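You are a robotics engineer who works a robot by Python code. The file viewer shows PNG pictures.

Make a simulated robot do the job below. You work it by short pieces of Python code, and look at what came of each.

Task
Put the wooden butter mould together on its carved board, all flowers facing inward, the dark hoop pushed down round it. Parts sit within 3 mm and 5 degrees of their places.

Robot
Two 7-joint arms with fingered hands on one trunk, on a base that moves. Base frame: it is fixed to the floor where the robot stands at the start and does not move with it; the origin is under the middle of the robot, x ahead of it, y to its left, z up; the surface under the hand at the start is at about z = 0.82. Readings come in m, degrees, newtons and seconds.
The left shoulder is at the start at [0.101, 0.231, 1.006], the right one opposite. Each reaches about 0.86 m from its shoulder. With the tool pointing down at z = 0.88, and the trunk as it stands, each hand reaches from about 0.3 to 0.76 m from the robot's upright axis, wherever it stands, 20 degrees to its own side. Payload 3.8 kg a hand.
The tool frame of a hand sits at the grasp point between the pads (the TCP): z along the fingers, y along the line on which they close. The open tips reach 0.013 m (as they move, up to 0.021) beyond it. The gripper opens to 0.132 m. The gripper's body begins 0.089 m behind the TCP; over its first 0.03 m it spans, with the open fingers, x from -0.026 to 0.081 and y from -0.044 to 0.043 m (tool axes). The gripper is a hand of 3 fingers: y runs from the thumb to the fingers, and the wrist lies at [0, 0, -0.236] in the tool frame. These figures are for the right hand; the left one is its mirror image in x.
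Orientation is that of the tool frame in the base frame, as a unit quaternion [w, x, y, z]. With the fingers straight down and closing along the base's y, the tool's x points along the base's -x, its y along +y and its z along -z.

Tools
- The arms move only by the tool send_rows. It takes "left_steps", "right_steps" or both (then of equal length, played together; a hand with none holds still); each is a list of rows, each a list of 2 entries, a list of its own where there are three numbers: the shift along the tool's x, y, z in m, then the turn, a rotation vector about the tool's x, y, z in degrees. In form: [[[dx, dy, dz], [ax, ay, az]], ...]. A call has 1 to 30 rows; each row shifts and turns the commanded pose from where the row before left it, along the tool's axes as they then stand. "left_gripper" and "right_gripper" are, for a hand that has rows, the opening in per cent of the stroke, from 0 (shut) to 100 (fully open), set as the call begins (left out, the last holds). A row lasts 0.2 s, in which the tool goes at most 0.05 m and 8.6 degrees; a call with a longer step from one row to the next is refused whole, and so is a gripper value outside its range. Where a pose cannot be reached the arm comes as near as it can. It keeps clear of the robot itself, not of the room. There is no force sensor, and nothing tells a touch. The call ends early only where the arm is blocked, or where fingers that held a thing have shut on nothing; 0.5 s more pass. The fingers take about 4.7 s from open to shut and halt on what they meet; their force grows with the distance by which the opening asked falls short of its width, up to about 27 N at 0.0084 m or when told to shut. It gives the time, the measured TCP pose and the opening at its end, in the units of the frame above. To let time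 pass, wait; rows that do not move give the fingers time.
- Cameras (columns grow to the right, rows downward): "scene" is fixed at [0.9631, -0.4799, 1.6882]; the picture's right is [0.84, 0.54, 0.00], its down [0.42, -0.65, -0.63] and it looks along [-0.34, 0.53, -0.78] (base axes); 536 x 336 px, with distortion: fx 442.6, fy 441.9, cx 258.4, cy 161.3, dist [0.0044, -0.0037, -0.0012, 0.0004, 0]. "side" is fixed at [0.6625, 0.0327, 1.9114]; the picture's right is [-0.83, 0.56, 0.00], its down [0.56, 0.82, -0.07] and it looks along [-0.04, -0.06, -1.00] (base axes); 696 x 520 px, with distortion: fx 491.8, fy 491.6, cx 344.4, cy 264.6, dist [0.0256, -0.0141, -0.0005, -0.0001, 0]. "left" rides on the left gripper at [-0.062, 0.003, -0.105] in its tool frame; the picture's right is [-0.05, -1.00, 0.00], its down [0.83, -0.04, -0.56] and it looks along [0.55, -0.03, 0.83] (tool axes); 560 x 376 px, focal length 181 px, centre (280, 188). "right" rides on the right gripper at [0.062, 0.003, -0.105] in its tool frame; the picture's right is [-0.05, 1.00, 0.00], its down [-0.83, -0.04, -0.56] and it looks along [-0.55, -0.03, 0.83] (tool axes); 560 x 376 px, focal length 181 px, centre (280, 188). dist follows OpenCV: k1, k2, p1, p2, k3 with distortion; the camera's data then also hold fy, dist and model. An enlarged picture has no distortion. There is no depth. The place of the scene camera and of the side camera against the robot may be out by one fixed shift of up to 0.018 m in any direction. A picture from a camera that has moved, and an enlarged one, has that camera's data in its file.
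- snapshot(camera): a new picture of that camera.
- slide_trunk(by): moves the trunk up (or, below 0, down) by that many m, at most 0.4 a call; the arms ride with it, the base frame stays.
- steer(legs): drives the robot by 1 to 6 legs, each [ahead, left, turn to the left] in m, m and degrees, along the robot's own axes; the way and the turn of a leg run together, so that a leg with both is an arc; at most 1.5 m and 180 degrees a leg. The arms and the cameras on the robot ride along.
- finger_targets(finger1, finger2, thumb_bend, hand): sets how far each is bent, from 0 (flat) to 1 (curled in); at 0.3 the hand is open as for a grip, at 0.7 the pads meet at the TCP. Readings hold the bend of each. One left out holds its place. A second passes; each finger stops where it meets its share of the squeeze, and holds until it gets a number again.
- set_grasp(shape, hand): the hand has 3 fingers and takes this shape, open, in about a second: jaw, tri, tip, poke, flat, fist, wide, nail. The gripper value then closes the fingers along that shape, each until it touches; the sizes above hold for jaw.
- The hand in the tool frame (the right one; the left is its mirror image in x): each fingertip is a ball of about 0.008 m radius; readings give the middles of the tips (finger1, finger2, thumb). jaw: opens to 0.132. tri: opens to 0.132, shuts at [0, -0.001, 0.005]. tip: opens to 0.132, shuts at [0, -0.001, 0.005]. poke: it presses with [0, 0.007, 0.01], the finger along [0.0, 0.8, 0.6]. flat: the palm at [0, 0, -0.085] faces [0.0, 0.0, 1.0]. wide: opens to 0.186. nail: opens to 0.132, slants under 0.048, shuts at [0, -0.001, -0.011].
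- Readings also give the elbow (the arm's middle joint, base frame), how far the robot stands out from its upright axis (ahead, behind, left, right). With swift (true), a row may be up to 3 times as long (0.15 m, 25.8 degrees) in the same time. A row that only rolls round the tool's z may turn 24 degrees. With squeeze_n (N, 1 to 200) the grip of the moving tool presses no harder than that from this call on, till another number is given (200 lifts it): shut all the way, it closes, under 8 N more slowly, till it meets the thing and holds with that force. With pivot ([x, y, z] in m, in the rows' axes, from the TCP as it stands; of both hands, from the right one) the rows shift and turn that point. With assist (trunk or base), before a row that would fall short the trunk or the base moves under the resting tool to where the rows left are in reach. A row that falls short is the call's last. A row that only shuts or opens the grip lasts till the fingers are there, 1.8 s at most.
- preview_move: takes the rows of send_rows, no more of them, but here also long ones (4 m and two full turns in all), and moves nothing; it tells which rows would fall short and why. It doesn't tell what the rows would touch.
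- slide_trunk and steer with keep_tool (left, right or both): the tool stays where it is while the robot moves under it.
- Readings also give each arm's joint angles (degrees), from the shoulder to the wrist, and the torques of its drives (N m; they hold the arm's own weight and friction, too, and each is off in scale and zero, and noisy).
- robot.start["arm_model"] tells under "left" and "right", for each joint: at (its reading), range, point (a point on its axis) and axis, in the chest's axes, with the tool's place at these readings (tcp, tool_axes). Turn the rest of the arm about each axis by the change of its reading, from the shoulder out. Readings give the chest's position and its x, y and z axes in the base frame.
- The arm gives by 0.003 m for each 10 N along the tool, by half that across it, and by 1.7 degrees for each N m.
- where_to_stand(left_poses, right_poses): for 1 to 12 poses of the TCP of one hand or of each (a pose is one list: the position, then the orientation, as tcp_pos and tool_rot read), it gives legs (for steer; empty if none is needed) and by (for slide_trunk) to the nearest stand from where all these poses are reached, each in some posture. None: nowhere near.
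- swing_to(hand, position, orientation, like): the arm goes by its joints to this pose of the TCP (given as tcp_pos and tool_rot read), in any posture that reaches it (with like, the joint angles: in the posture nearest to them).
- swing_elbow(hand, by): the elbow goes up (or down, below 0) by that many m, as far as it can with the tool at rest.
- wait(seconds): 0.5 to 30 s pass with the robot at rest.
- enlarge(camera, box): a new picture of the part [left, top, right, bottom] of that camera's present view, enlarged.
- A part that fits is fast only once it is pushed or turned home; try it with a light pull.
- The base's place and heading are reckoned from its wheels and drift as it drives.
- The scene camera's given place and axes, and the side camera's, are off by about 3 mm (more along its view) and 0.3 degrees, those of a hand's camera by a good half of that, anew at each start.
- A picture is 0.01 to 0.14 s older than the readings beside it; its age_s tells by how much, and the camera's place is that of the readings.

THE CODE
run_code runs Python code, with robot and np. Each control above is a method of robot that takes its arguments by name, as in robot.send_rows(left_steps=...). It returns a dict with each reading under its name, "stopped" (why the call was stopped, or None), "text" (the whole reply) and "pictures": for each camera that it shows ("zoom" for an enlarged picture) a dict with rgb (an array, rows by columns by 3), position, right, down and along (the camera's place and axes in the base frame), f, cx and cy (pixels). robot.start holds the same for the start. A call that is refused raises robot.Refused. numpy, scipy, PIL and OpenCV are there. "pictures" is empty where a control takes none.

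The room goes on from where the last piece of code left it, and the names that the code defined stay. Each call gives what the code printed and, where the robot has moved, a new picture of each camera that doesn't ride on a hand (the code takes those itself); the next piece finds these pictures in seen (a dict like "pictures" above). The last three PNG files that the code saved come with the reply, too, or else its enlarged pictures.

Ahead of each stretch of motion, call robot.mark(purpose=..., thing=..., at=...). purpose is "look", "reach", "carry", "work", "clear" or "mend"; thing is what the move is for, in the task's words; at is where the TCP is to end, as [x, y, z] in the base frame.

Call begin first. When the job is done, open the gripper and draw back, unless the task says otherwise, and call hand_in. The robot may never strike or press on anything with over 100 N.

Request:
begin()

```text
The code runs in /workdir/runs/start0.
time: 0.0
left_tcp_pos: [0.4926, 0.3401, 1.0472]
left_tool_rot: [0.0, -0.001, 1.0, 0.0]
left_width: 0.132
left_shape: jaw
left_bend: [0.3, 0.3, 0.3]
left_fingertips: [[-0.0119, 0.075, 0.0052], [0.0116, 0.0744, 0.0048], [0.0008, -0.0751, 0.0038]]
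left_joint angles: [153.5, 87.3, -86.9, 86.9, -65.8, 115.2, -53.7]
left_joint torques: [15.17, -2.06, 4.88, -0.93, 0.0, 0.01, -0.07]
left_elbow: [0.2638, 0.4751, 1.1476]
right_tcp_pos: [0.4358, -0.0573, 1.0932]
right_tool_rot: [-0.001, 0.0, 1.0, -0.001]
right_width: 0.1319
right_shape: jaw
right_bend: [0.3, 0.3, 0.3]
right_fingertips: [[0.0121, 0.0733, 0.0054], [-0.0128, 0.0744, 0.0047], [-0.0004, -0.0748, 0.0042]]
right_joint angles: [153.6, 51.8, -67.6, 85.2, 123.3, -115.2, -11.9]
right_joint torques: [13.67, 2.89, 4.82, -1.72, 0.26, 0.15, -0.02]
right_elbow: [0.3579, -0.3096, 1.1892]
trunk travel left (down, up): [-0.289, 0.193]
robot x, y, heading: [-0.0001, 0.0004, -0.0]
stands out: [0.58, 0.292, 0.544, 0.38]
chest position: [0.0564, 0.0002, 0.9912]
chest axes: [[0.8371, 0.0, -0.5471], [0.0, 1.0, 0.0], [0.5471, 0.0, 0.8371]]
at 0 s; pictures: scene, side
```

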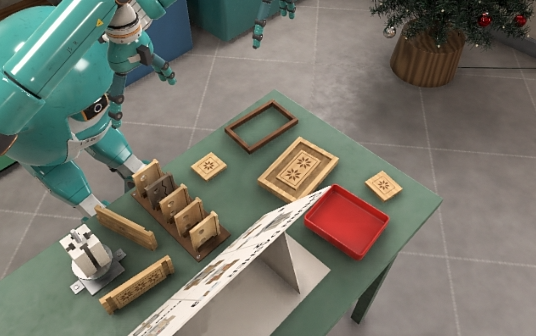

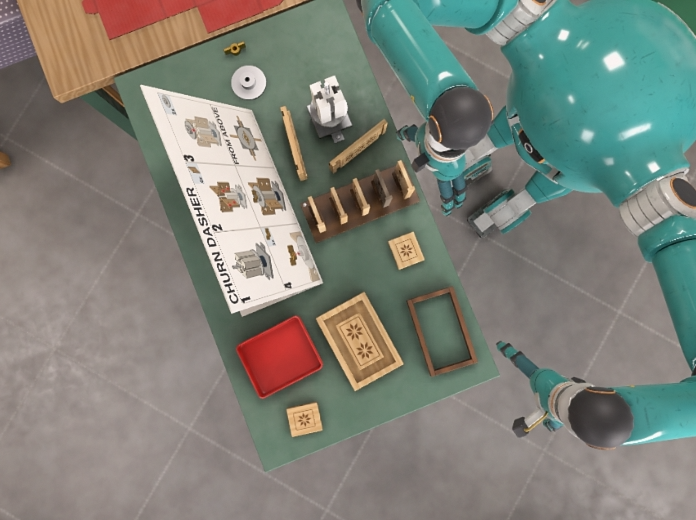

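```python
import numpy as np, cv2
from PIL import Image
print(robot.start.keys())
for k,v in robot.start['pictures'].items():
    print(k,{a:(b if a!='rgb' else b.shape) for a,b in v.items()})
print(robot.start['arm_model'])
def enl(cam,box,name):
    r=robot.enlarge(camera=cam,box=box)
    p=r['pictures']['zoom']
    Image.fromarray(p['rgb']).save(name+'.png')
    return p
z1=enl('side',[260,240,500,450],'z1')
z2=enl('side',[260,80,440,260],'z2')
z3=enl('scene',[60,140,260,330],'z3')
print({a:(b if a!='rgb' else b.shape) for a,b in z1.items()})
```

```text
dict_keys(['stopped', 'text', 'time', 'left_tcp_pos', 'left_tool_rot', 'left_width', 'left_shape', 'left_bend', 'left_fingertips', 'left_joint angles', 'left_joint torques', 'left_elbow', 'right_tcp_pos', 'right_tool_rot', 'right_width', 'right_shape', 'right_bend', 'right_fingertips', 'right_joint angles', 'right_joint torques', 'right_elbow', 'trunk travel left (down, up)', 'robot x, y, heading', 'stands out', 'chest position', 'chest axes', 'pictures', 'arm_model'])
scene {'position': array([ 0.9631, -0.4799,  1.6882]), 'right': array([0.8426, 0.5385, 0.    ]), 'down': array([ 0.4177, -0.6536, -0.6311]), 'along': array([-0.3398,  0.5318, -0.7757]), 'f': 442.6, 'cx': 258.4, 'cy': 161.3, 'fy': 441.9, 'dist': array([ 0.0044, -0.0037, -0.0012,  0.0004,  0.    ]), 'model': 'radial', 'age_s': 0.078, 'rgb': (336, 536, 3)}
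right {'position': array([ 0.3746, -0.0547,  1.1994]), 'right': array([0.0521, 0.9986, 0.0014]), 'down': array([ 0.8302, -0.0441,  0.5558]), 'along': array([ 0.5551, -0.0278, -0.8313]), 'f': 181.0, 'cx': 280.0, 'cy': 188.0, 'age_s': 0.098, 'rgb': (376, 560, 3)}
left {'position': array([0.5544, 0.3431, 1.1506]), 'right': array([ 5.280e-02, -9.986e-01,  7.000e-04]), 'down': array([-0.8302, -0.0436,  0.5557]), 'along': array([-0.5549, -0.0299, -0.8313]), 'f': 181.0, 'cx': 280.0, 'cy': 188.0, 'age_s': 0.084, 'rgb': (376, 560, 3)}
side {'position': array([0.6625, 0.0327, 1.9114]), 'right': array([-0.8259,  0.5639,  0.    ]), 'down': array([ 0.5626,  0.824 , -0.0674]), 'along': array([-0.038 , -0.0556, -0.9977]), 'f': 491.8, 'cx': 344.4, 'cy': 264.6, 'fy': 491.6, 'dist': array([ 0.0256, -0.0141, -0.0005, -0.0001,  0.    ]), 'model': 'radial', 'age_s': 0.092, 'rgb': (520, 696, 3)}
{'left': {'at': [153.51, 87.31, -86.89, 86.91, -65.81, 115.16, -53.67], 'range': [[-66.0, 170.0], [-23.0, 147.0], [-147.0, 147.0], [2.0, 144.0], [-164.0, 164.0], [-115.0, 115.0], [-172.0, 172.0]], 'point': [[0.02, 0.1739, 0.0], [0.0291, 0.2315, 0.0369], [0.0438, 0.3097, 0.0919], [0.089, 0.475, 0.2417], [0.1288, 0.4488, 0.3293], [0.2054, 0.3405, 0.4821], [0.2354, 0.3405, 0.4361]], 'axis': [[0.0, -0.9553, -0.2955], [-0.895, -0.1318, 0.4262], [-0.1517, -0.8085, -0.5686], [0.9164, 0.1005, -0.3874], [-0.378, 0.5354, -0.7553], [0.4955, 0.8062, 0.3234], [-0.5471, 0.0004, 0.8371]], 'slides': [False, False, False, False, False, False, False], 'tcp': [0.3347, 0.3404, 0.2843], 'tool_axes': [[-0.8371, -0.0009, -0.5471], [-0.0005, 1.0, -0.0009], [0.5471, -0.0004, -0.8371]]}, 'right': {'at': [153.65, 51.77, -67.64, 85.16, 123.27, -115.17, -11.87], 'range': [[-66.0, 170.0], [-23.0, 147.0], [-147.0, 147.0], [2.0, 144.0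], [-164.0, 164.0], [-115.0, 115.0], [-172.0, 172.0]], 'point': [[0.02, -0.1739, 0.0], [0.0291, -0.2315, 0.0369], [0.0644, -0.2628, 0.1213], [0.1437, -0.3089, 0.3297], [0.1474, -0.2364, 0.398], [0.1319, -0.0572, 0.4907], [0.162, -0.0571, 0.4447]], 'axis': [[0.0, -0.9553, 0.2955], [0.8961, -0.1312, -0.424], [0.3654, -0.3242, 0.8726], [-0.9245, -0.2351, 0.2999], [-0.0767, 0.8857, 0.4579], [0.8193, -0.2058, 0.5352], [0.547, 0.0001, -0.8372]], 'slides': [False, False, False, False, False, False, False], 'tcp': [0.2612, -0.0571, 0.2928], 'tool_axes': [[-0.8372, 0.0001, -0.547], [0.0001, 1.0, 0.0001], [0.547, 0.0001, -0.8372]]}}
{'position': array([0.6625, 0.0327, 1.9114]), 'right': array([-0.8259,  0.5639,  0.    ]), 'down': array([ 0.5626,  0.824 , -0.0674]), 'along': array([-0.038 , -0.0556, -0.9977]), 'f': 1213.8, 'cx': 260.3, 'cy': 60.6, 'age_s': 0.092, 'rgb': (517, 696, 3)}
at 0 s; pictures: z1.png, z2.png, z3.png
```

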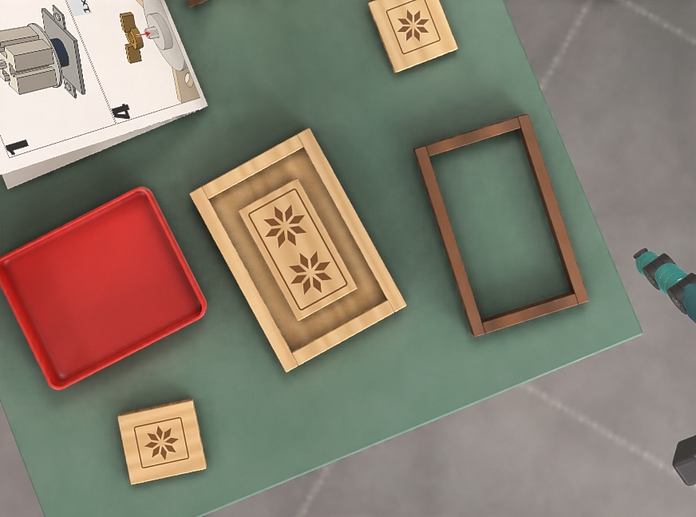

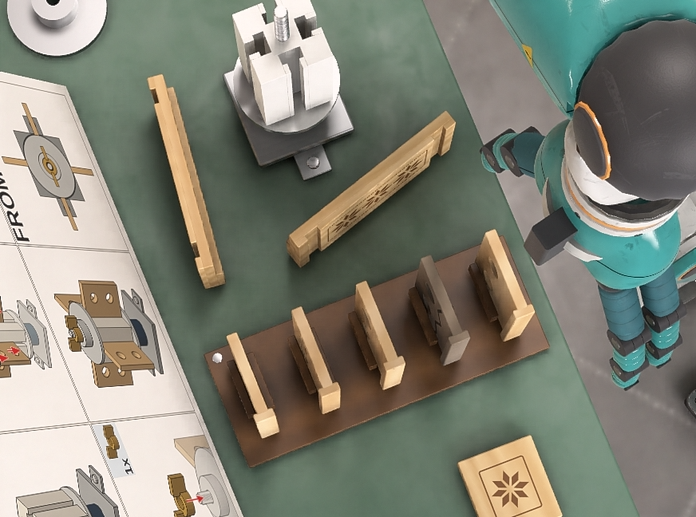

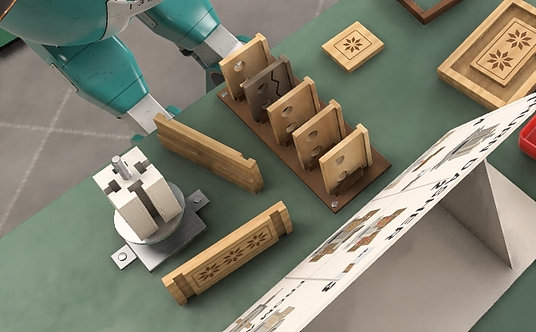

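```python
a=enl('side',[305,280,415,400],'a')
b=enl('scene',[250,125,350,210],'b')
c=enl('scene',[215,90,305,160],'c')
```

```text
at 0 s; pictures: a.png, b.png, c.png
```

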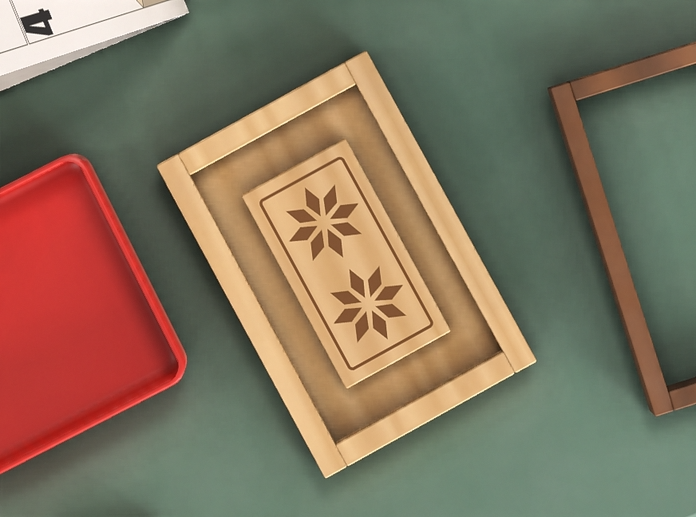

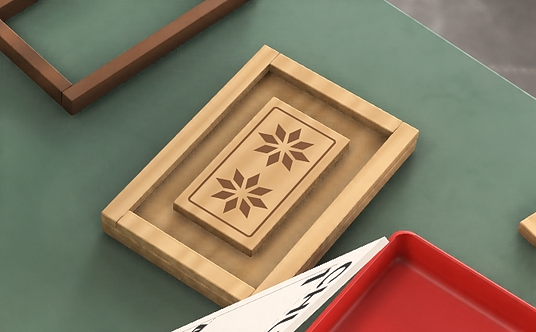

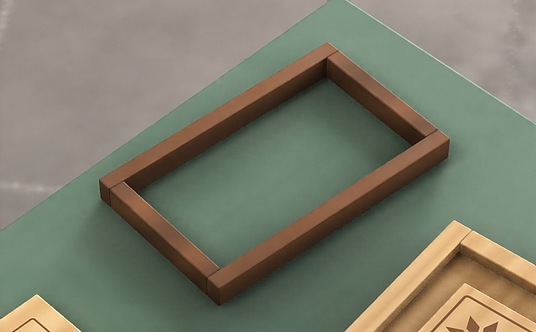

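```python
d=enl('side',[270,95,400,192],'d')
e=enl('scene',[88,245,188,320],'e')
f=enl('scene',[82,195,172,260],'f')
```

```text
at 0 s; pictures: d.png, e.png, f.png
```

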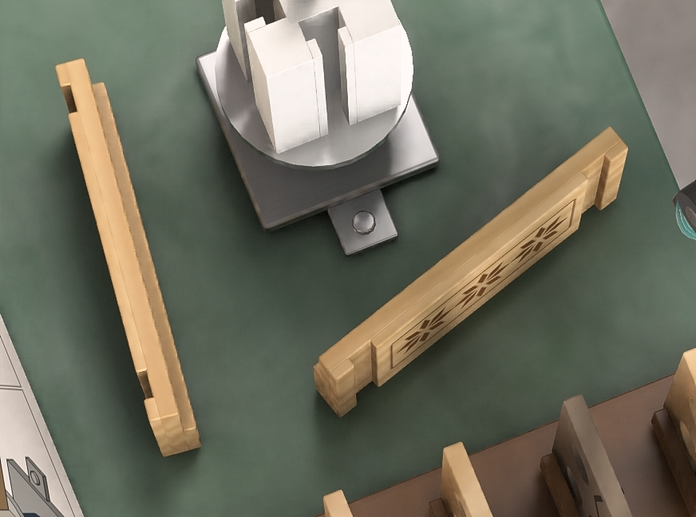

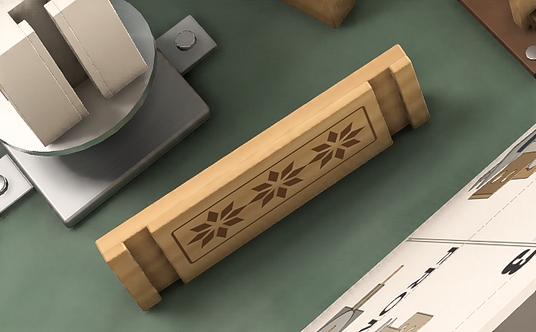

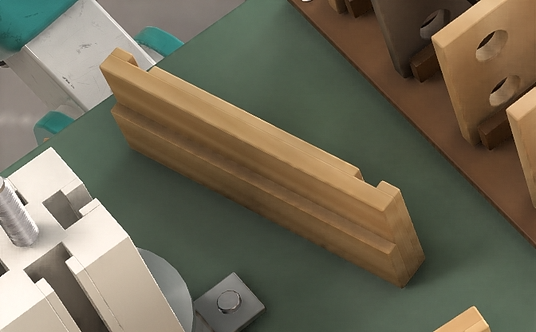

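```python
for cam in ['left','right']:
    p=robot.snapshot(camera=cam)['pictures'][cam]
    Image.fromarray(p['rgb']).resize((1120,752),Image.BICUBIC).save(cam+'.png')
```

```text
at 0 s; pictures: left.png, right.png
```

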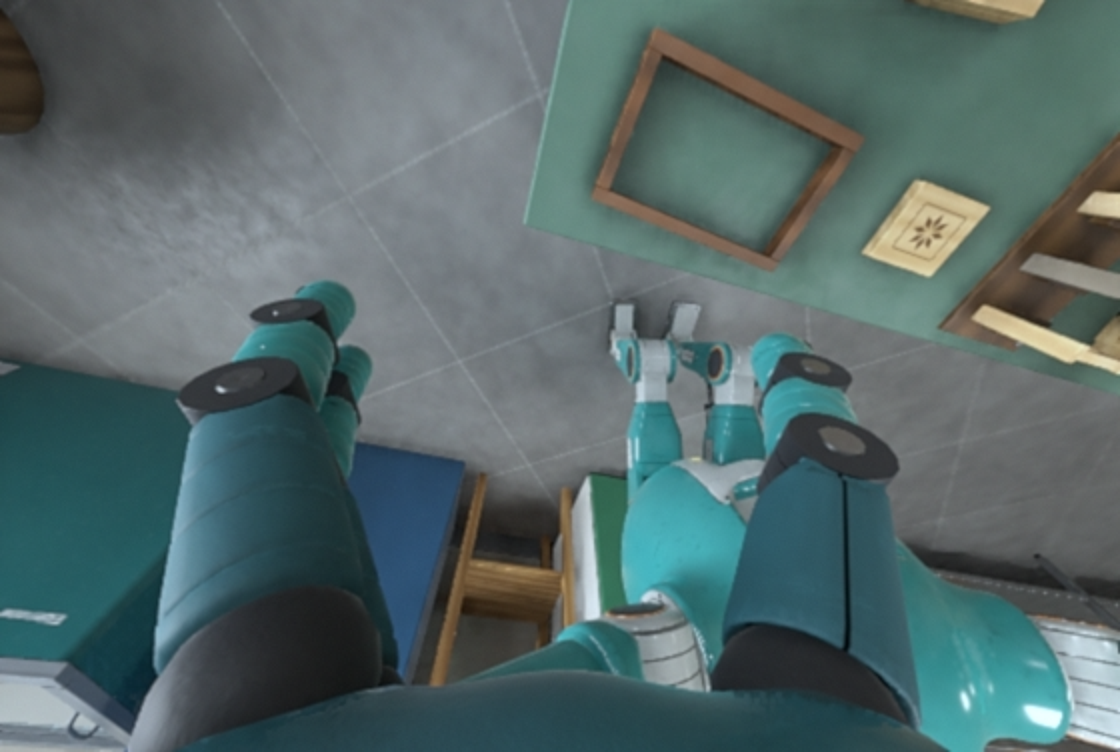

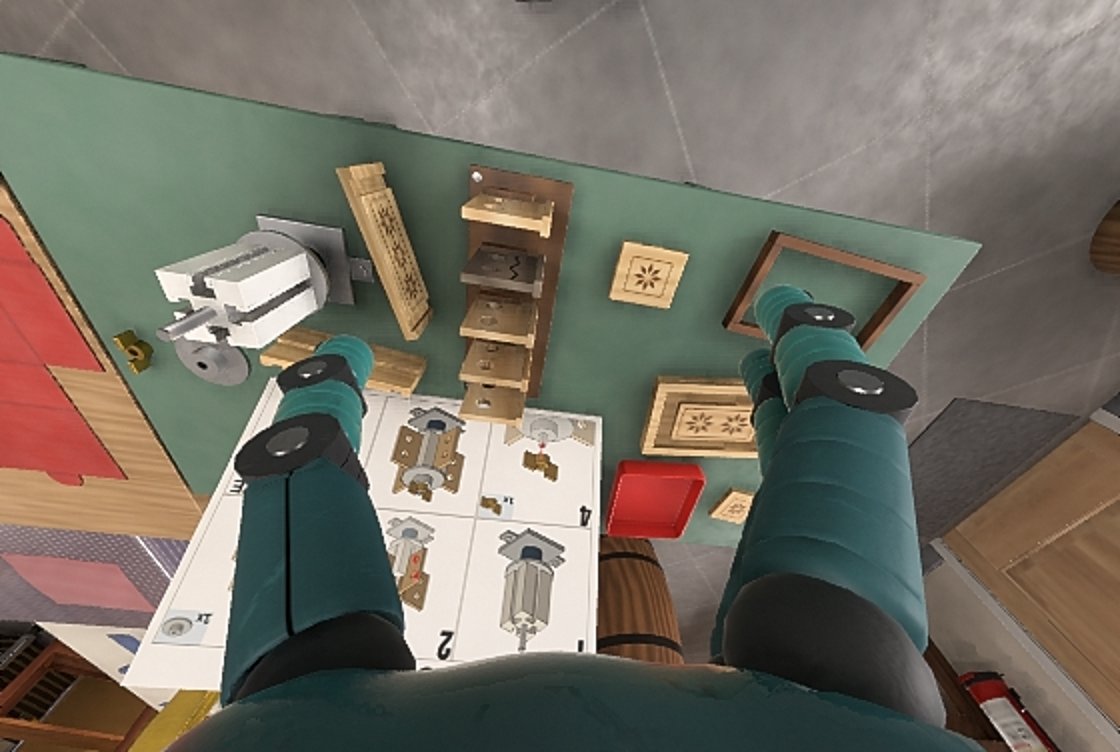

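```python
g=enl('side',[378,226,438,276],'g')
h=enl('side',[275,395,335,445],'h')
i_=enl('scene',[180,145,240,187],'i')
for p in (a,b,c,d,e,f,g,h,i_): print(p['f'],p['cx'],p['cy'],p['rgb'].shape)
```

```text
2122.1 280.7 -66.6 (517, 696, 3)
1724.8 105.8 141.7 (332, 536, 3)
2096.4 260.5 337.8 (332, 536, 3)
2632.5 398.1 905.1 (517, 696, 3)
1952.3 799.3 -370.0 (332, 536, 3)
2251.8 936.7 -171.8 (332, 536, 3)
5088.9 -309.8 399.0 (517, 696, 3)
5113.9 756.6 -1354.2 (517, 696, 3)
3491.2 649.9 128.3 (332, 536, 3)
at 0 s; pictures: g.png, h.png, i.png
```

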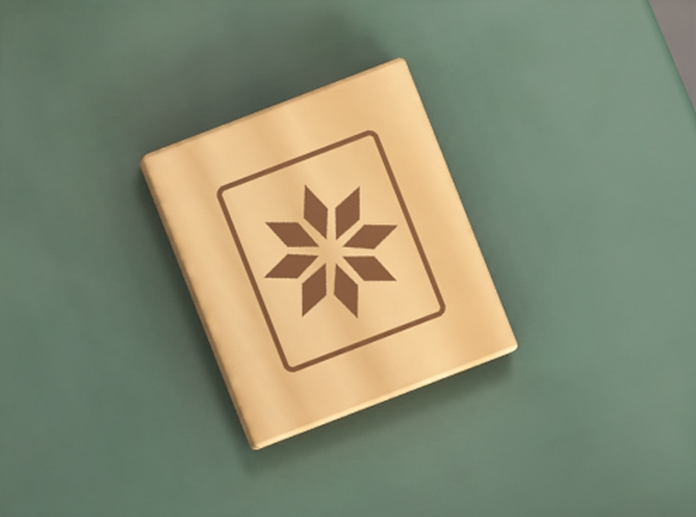

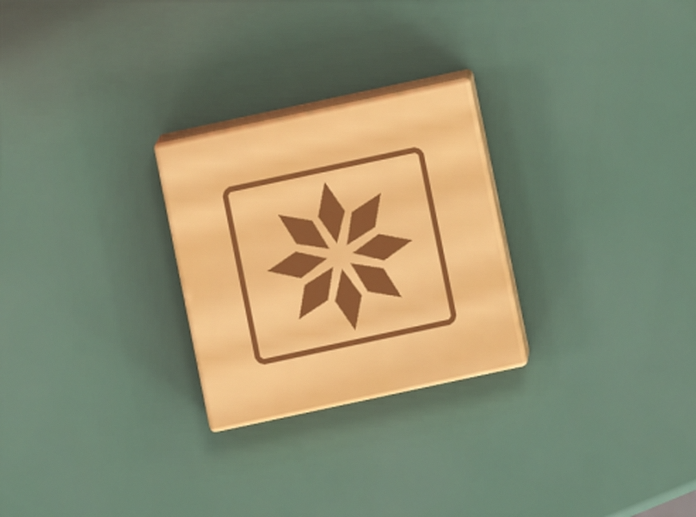

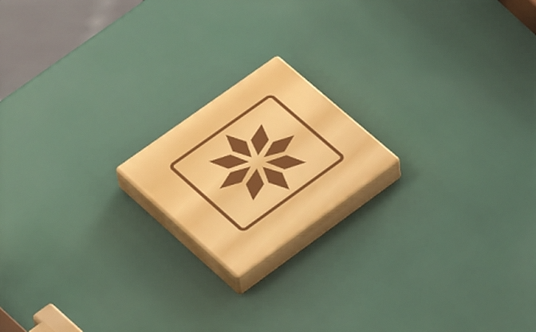

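```python
j=enl('scene',[355,163,415,207],'j')
k=enl('right',[150,70,250,180],'k')
l=enl('right',[290,105,365,165],'l')
for p in (j,k,l): print(p['f'],p['cx'],p['cy'],p['rgb'].shape)
```

```text
3330.1 -684.1 -12.9 (332, 536, 3)
618.6 553.5 403.3 (376, 560, 3)
1134.2 -17.7 520.1 (376, 560, 3)
at 0 s; pictures: j.png, k.png, l.png
```

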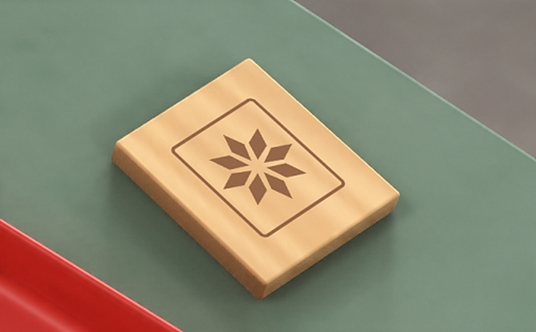

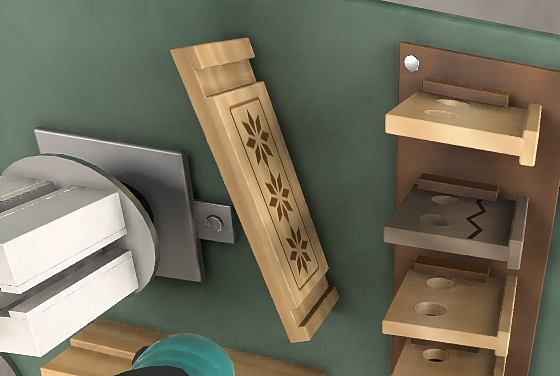

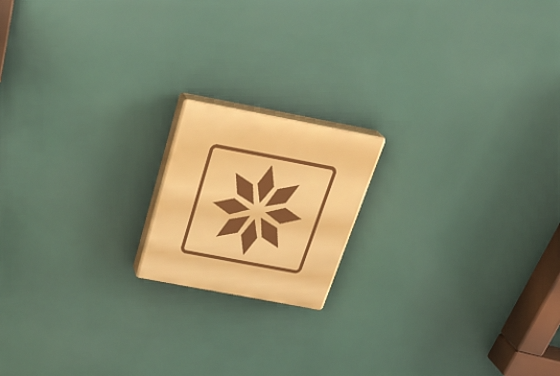

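```python
from scipy.spatial.transform import Rotation as Rot
from scipy.optimize import least_squares
np.set_printoptions(precision=4,suppress=True,linewidth=150)
def ray(p,u,v):
    x=(u-p['cx'])/p['f']; y=(v-p['cy'])/p.get('fy',p['f'])
    if 'dist' in p:
        K=np.array([[p['f'],0,p['cx']],[0,p['fy'],p['cy']],[0,0,1]])
        x,y=cv2.undistortPoints(np.array([[[u,v]]],float),K,np.array(p['dist']))[0,0]
    dd=np.array(p['along'])+x*np.array(p['right'])+y*np.array(p['down'])
    return np.array(p['position'],float),dd/np.linalg.norm(dd)
def onz(p,u,v,z):
    o,dd=ray(p,u,v); return o+dd*(z-o[2])/dd[2]
def tri(obs):
    A=np.zeros((3,3));B=np.zeros(3);rs=[]
    for p,u,v in obs:
        o,dd=ray(p,u,v);M=np.eye(3)-np.outer(dd,dd);A+=M;B+=M@o;rs.append((o,M))
    X=np.linalg.solve(A,B)
    return X,[round(float(np.linalg.norm(M@(X-o))*1000),2) for o,M in rs]
def proj(p,P):
    P=np.atleast_2d(P)-np.array(p['position'])
    z=P@np.array(p['along']);x=P@np.array(p['right'])/z;y=P@np.array(p['down'])/z
    return np.stack([x*p['f']+p['cx'],y*p.get('fy',p['f'])+p['cy']],1)
m=enl('left',[420,80,510,145],'m')
n=enl('left',[280,5,450,140],'n')
o_=enl('right',[310,175,390,270],'o')
```

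```text
at 0 s; pictures: m.png, n.png, o.png
```

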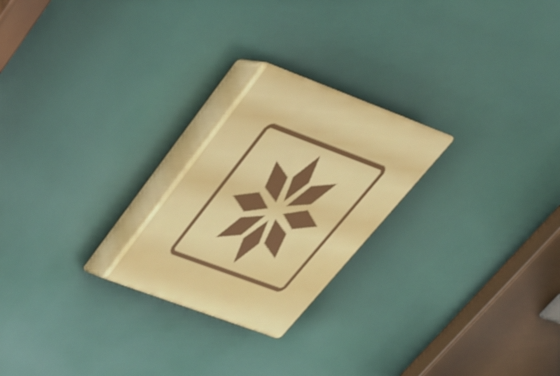

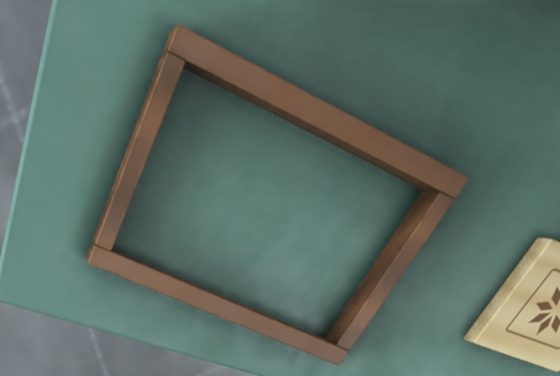

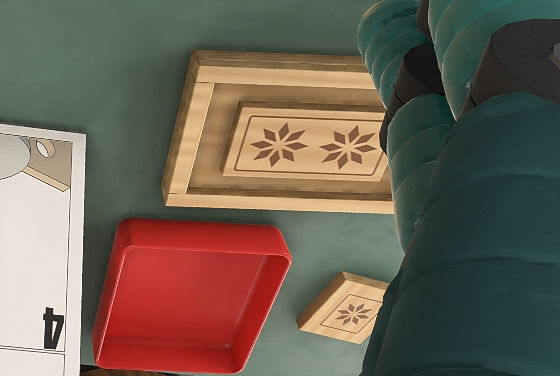

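```python
print('A fixed',tri([(g,331,251),(i_,257.5,161.5)]))
print('A hands',tri([(l,257,210),(m,276,210)]))
print('B fixed',tri([(h,340,256),(j,257.5,166)]))
print('board f1 fixed',tri([(a,323.5,222.5),(b,241,193)]))
print('board f2 fixed',tri([(a,367.5,304),(b,283.5,147)]))
for z in (0.825,0.83,0.835,0.84):
    print(z,onz(o_,278,145,z),onz(o_,348,148,z),onz(o_,354,314,z),onz(l,257,210,z),onz(m,276,210,z))
```

```text
A fixed (array([0.4936, 0.0245, 0.8389]), [1.92, 1.92])
A hands (array([0.5021, 0.03  , 0.8312]), [0.11, 0.11])
B fixed (array([0.8799, 0.1988, 0.841 ]), [0.54, 0.54])
board f1 fixed (array([0.6865, 0.1049, 0.8497]), [0.94, 0.94])
board f2 fixed (array([0.6911, 0.1502, 0.8503]), [0.91, 0.91])
0.825 [0.7121 0.1181 0.825 ] [0.7174 0.1669 0.825 ] [0.903  0.2114 0.825 ] [0.5044 0.0314 0.825 ] [0.501 0.024 0.825]
0.83 [0.7076 0.1158 0.83  ] [0.7129 0.164  0.83  ] [0.896  0.2078 0.83  ] [0.5027 0.0303 0.83  ] [0.5018 0.0289 0.83  ]
0.835 [0.7031 0.1135 0.835 ] [0.7083 0.161  0.835 ] [0.8889 0.2043 0.835 ] [0.5009 0.0291 0.835 ] [0.5027 0.0338 0.835 ]
0.84 [0.6986 0.1112 0.84  ] [0.7037 0.158  0.84  ] [0.8819 0.2007 0.84  ] [0.4992 0.028  0.84  ] [0.5035 0.0387 0.84  ]
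at 0 s; pictures: none, as the robot has not moved
```

```python
def camname(p):
    return p['cam']
for p in (a,d,g,h,z1,z2): p['cam']='side'
for p in (b,c,e,f,i_,j,z3): p['cam']='scene'
for p in (k,l,o_): p['cam']='right'
for p in (m,n): p['cam']='left'
def petals(p,u,v,r,thr=None):
    im=p['rgb'].astype(float); gr=im.mean(2)
    yy,xx=np.mgrid[:gr.shape[0],:gr.shape[1]]
    M=(xx-u)**2+(yy-v)**2<r*r
    t=thr or (np.percentile(gr[M],8)+np.percentile(gr[M],80))/2
    nl,lab,st,ce=cv2.connectedComponentsWithStats(((gr<t)&M).astype(np.uint8),connectivity=4)
    out=[(ce[q],st[q,4]) for q in range(1,nl) if st[q,4]>15]
    out.sort(key=lambda s:np.hypot(s[0][0]-u,s[0][1]-v))
    out=out[:8]
    out.sort(key=lambda s:np.arctan2(s[0][1]-v,s[0][0]-u))
    return np.array([s[0] for s in out]),[s[1] for s in out]
for nm,p,u,v,r in [('g',g,331,251,78),('i',i_,257.5,161.5,52),('l',l,257,210,48),('m',m,276,210,68),('h',h,340,256,78),('j',j,257.5,166,52),('a1',a,323.5,222.5,42),('a2',a,367.5,304,42),('b1',b,241,193,33),('b2',b,283.5,147,33),('o1',o_,278,145,32),('o2',o_,348,148,32)]:
    P,ar=petals(p,u,v,r); print(nm,P.mean(0),ar)
```

```text
g [330.4883 251.0582] [np.int32(817), np.int32(768), np.int32(791), np.int32(780), np.int32(798), np.int32(779), np.int32(799), np.int32(787)]
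i [256.8458 161.4956] [np.int32(280), np.int32(278), np.int32(278), np.int32(272), np.int32(287), np.int32(285), np.int32(291), np.int32(276)]
l [256.8849 210.3487] [np.int32(312), np.int32(329), np.int32(329), np.int32(326), np.int32(312), np.int32(317), np.int32(308), np.int32(316)]
m [275.3703 210.0456] [np.int32(436), np.int32(460), np.int32(452), np.int32(450), np.int32(414), np.int32(410), np.int32(400), np.int32(417)]
h [339.422  255.5309] [np.int32(864), np.int32(856), np.int32(866), np.int32(823), np.int32(848), np.int32(848), np.int32(853), np.int32(829)]
j [257.2964 166.0634] [np.int32(288), np.int32(272), np.int32(285), np.int32(284), np.int32(288), np.int32(281), np.int32(300), np.int32(291)]
a1 [323.4086 222.0658] [np.int32(231), np.int32(234), np.int32(225), np.int32(240), np.int32(231), np.int32(237), np.int32(232), np.int32(239)]
a2 [367.8958 303.7088] [np.int32(236), np.int32(232), np.int32(232), np.int32(242), np.int32(231), np.int32(231), np.int32(234), np.int32(240)]
b1 [241.2254 192.7687] [np.int32(124), np.int32(114), np.int32(117), np.int32(117), np.int32(125), np.int32(121), np.int32(124), np.int32(119)]
b2 [283.4751 146.962 ] [np.int32(115), np.int32(109), np.int32(107), np.int32(108), np.int32(117), np.int32(113), np.int32(113), np.int32(110)]
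o1 [278.7072 144.7363] [np.int32(101), np.int32(100), np.int32(107), np.int32(98), np.int32(97), np.int32(96), np.int32(93), np.int32(92)]
o2 [347.6336 147.34  ] [np.int32(99), np.int32(100), np.int32(105), np.int32(95), np.int32(93), np.int32(95), np.int32(97), np.int32(98)]
at 0 s; pictures: none, as the robot has not moved
```

```python
def enl(cam,box,name,scale=1):
    r=robot.enlarge(camera=cam,box=box)
    p=r['pictures']['zoom'];p['cam']=cam
    im=Image.fromarray(p['rgb'])
    if scale!=1: im=im.resize((im.width*scale,im.height*scale),Image.BICUBIC)
    im.save(name+'.png')
    return p
s1=enl('side',[250,100,350,186],'s1',2)
s2=enl('side',[318,112,400,178],'s2',2)
s3=enl('side',[395,280,490,384],'s3',2)
```

```text
at 0 s; pictures: s1.png, s2.png, s3.png
```

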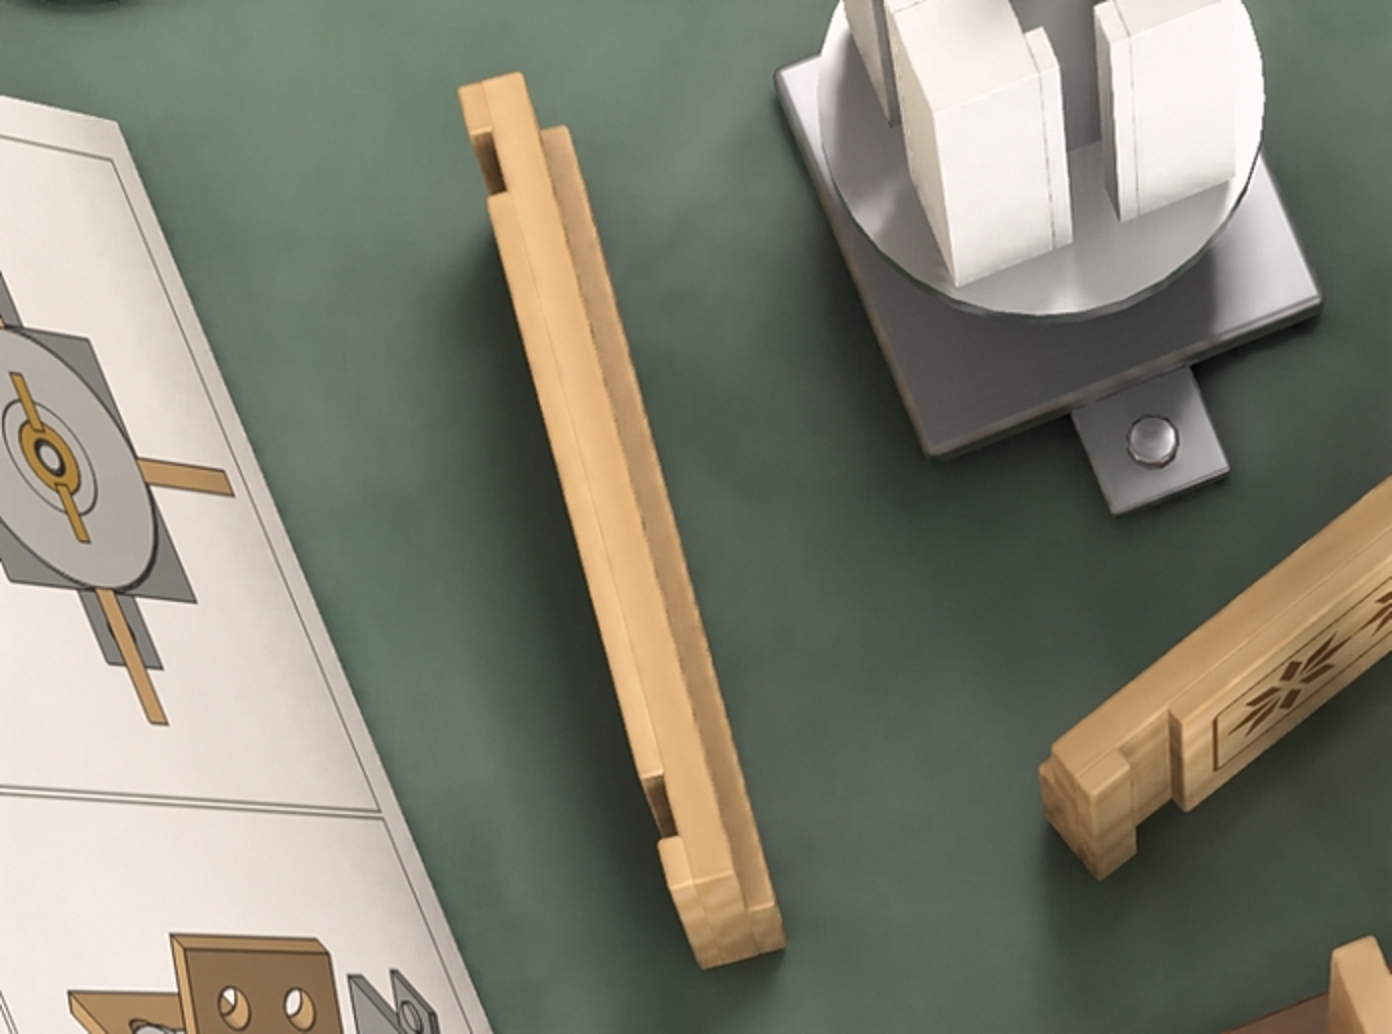

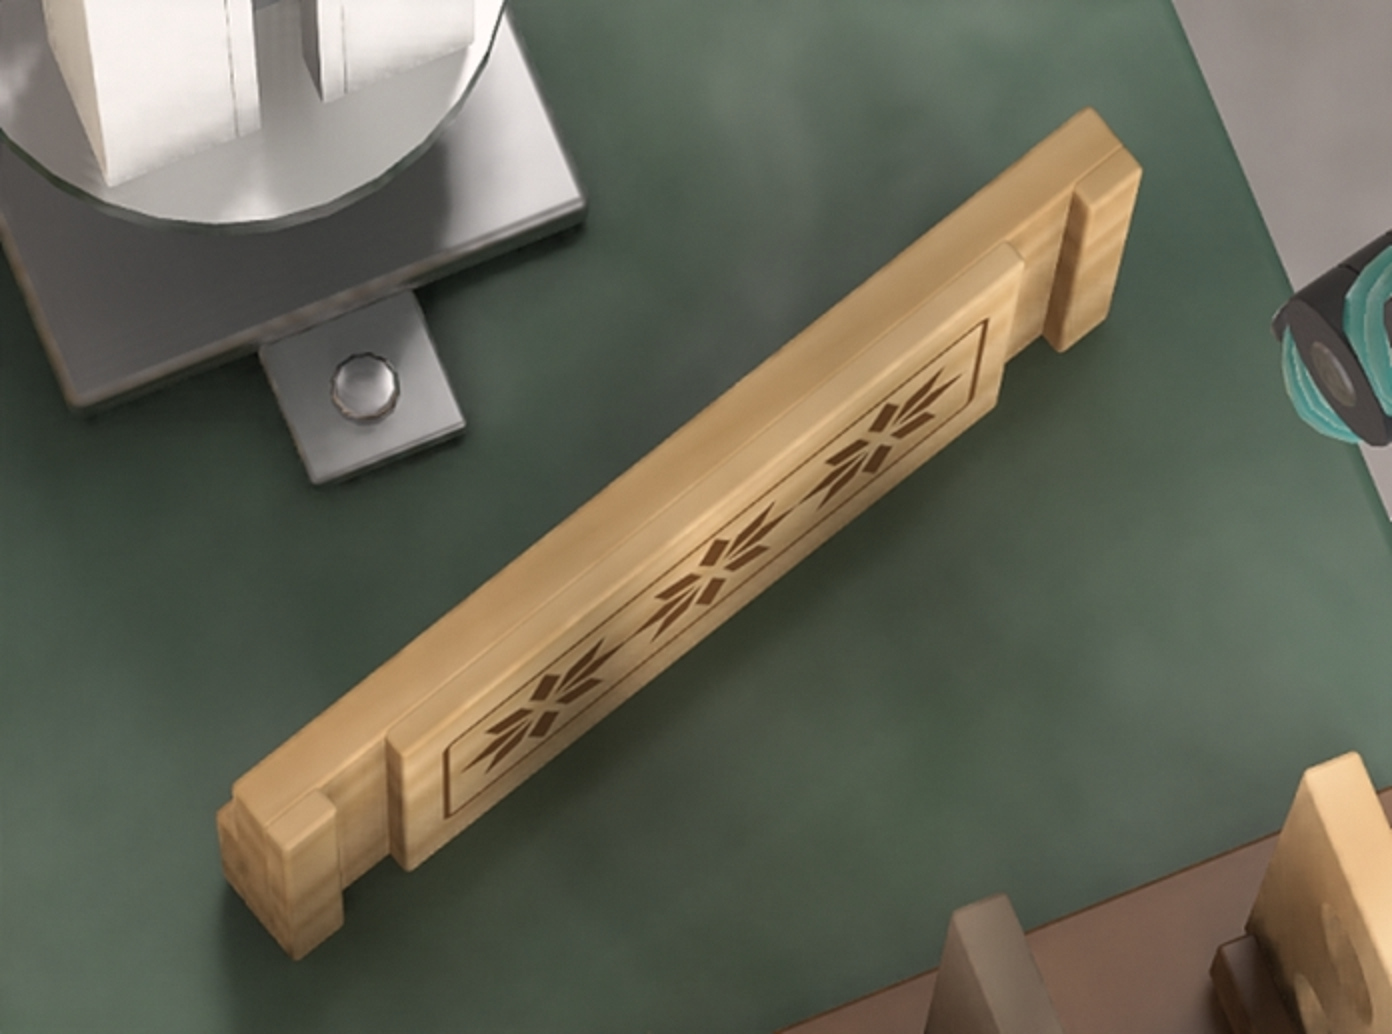

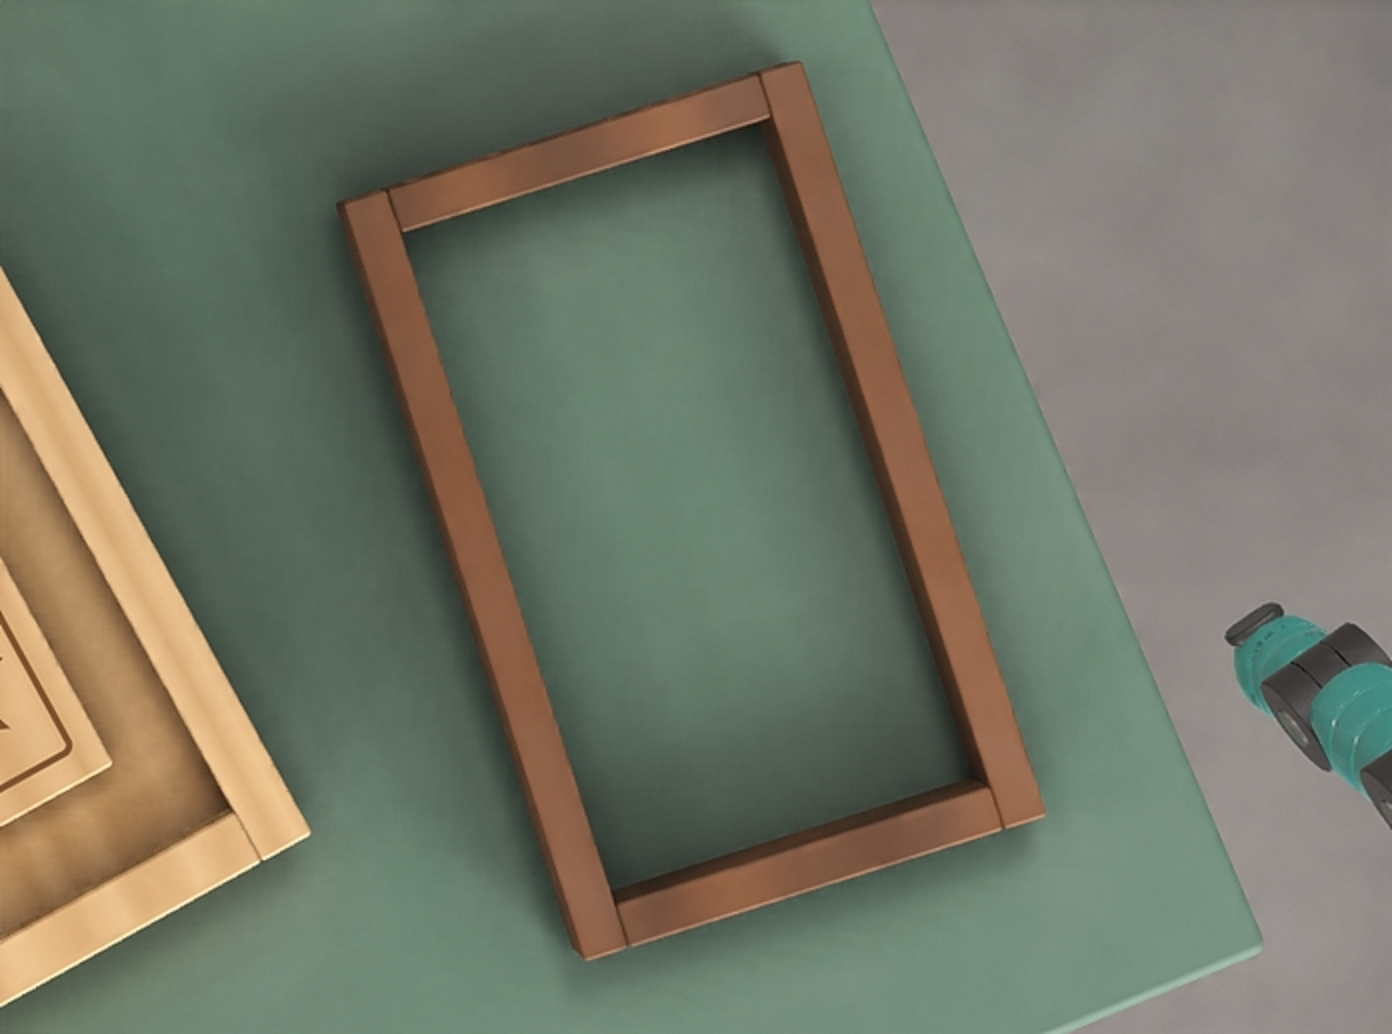

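```python
def show(p,name,scale=2):
    im=Image.fromarray(p['rgb']);im.resize((im.width*scale,im.height*scale),Image.BICUBIC).save(name+'.png')
show(e,'e2');show(f,'f2');show(b,'b2')
```

```text
at 0 s; pictures: e2.png, f2.png, b2.png
```

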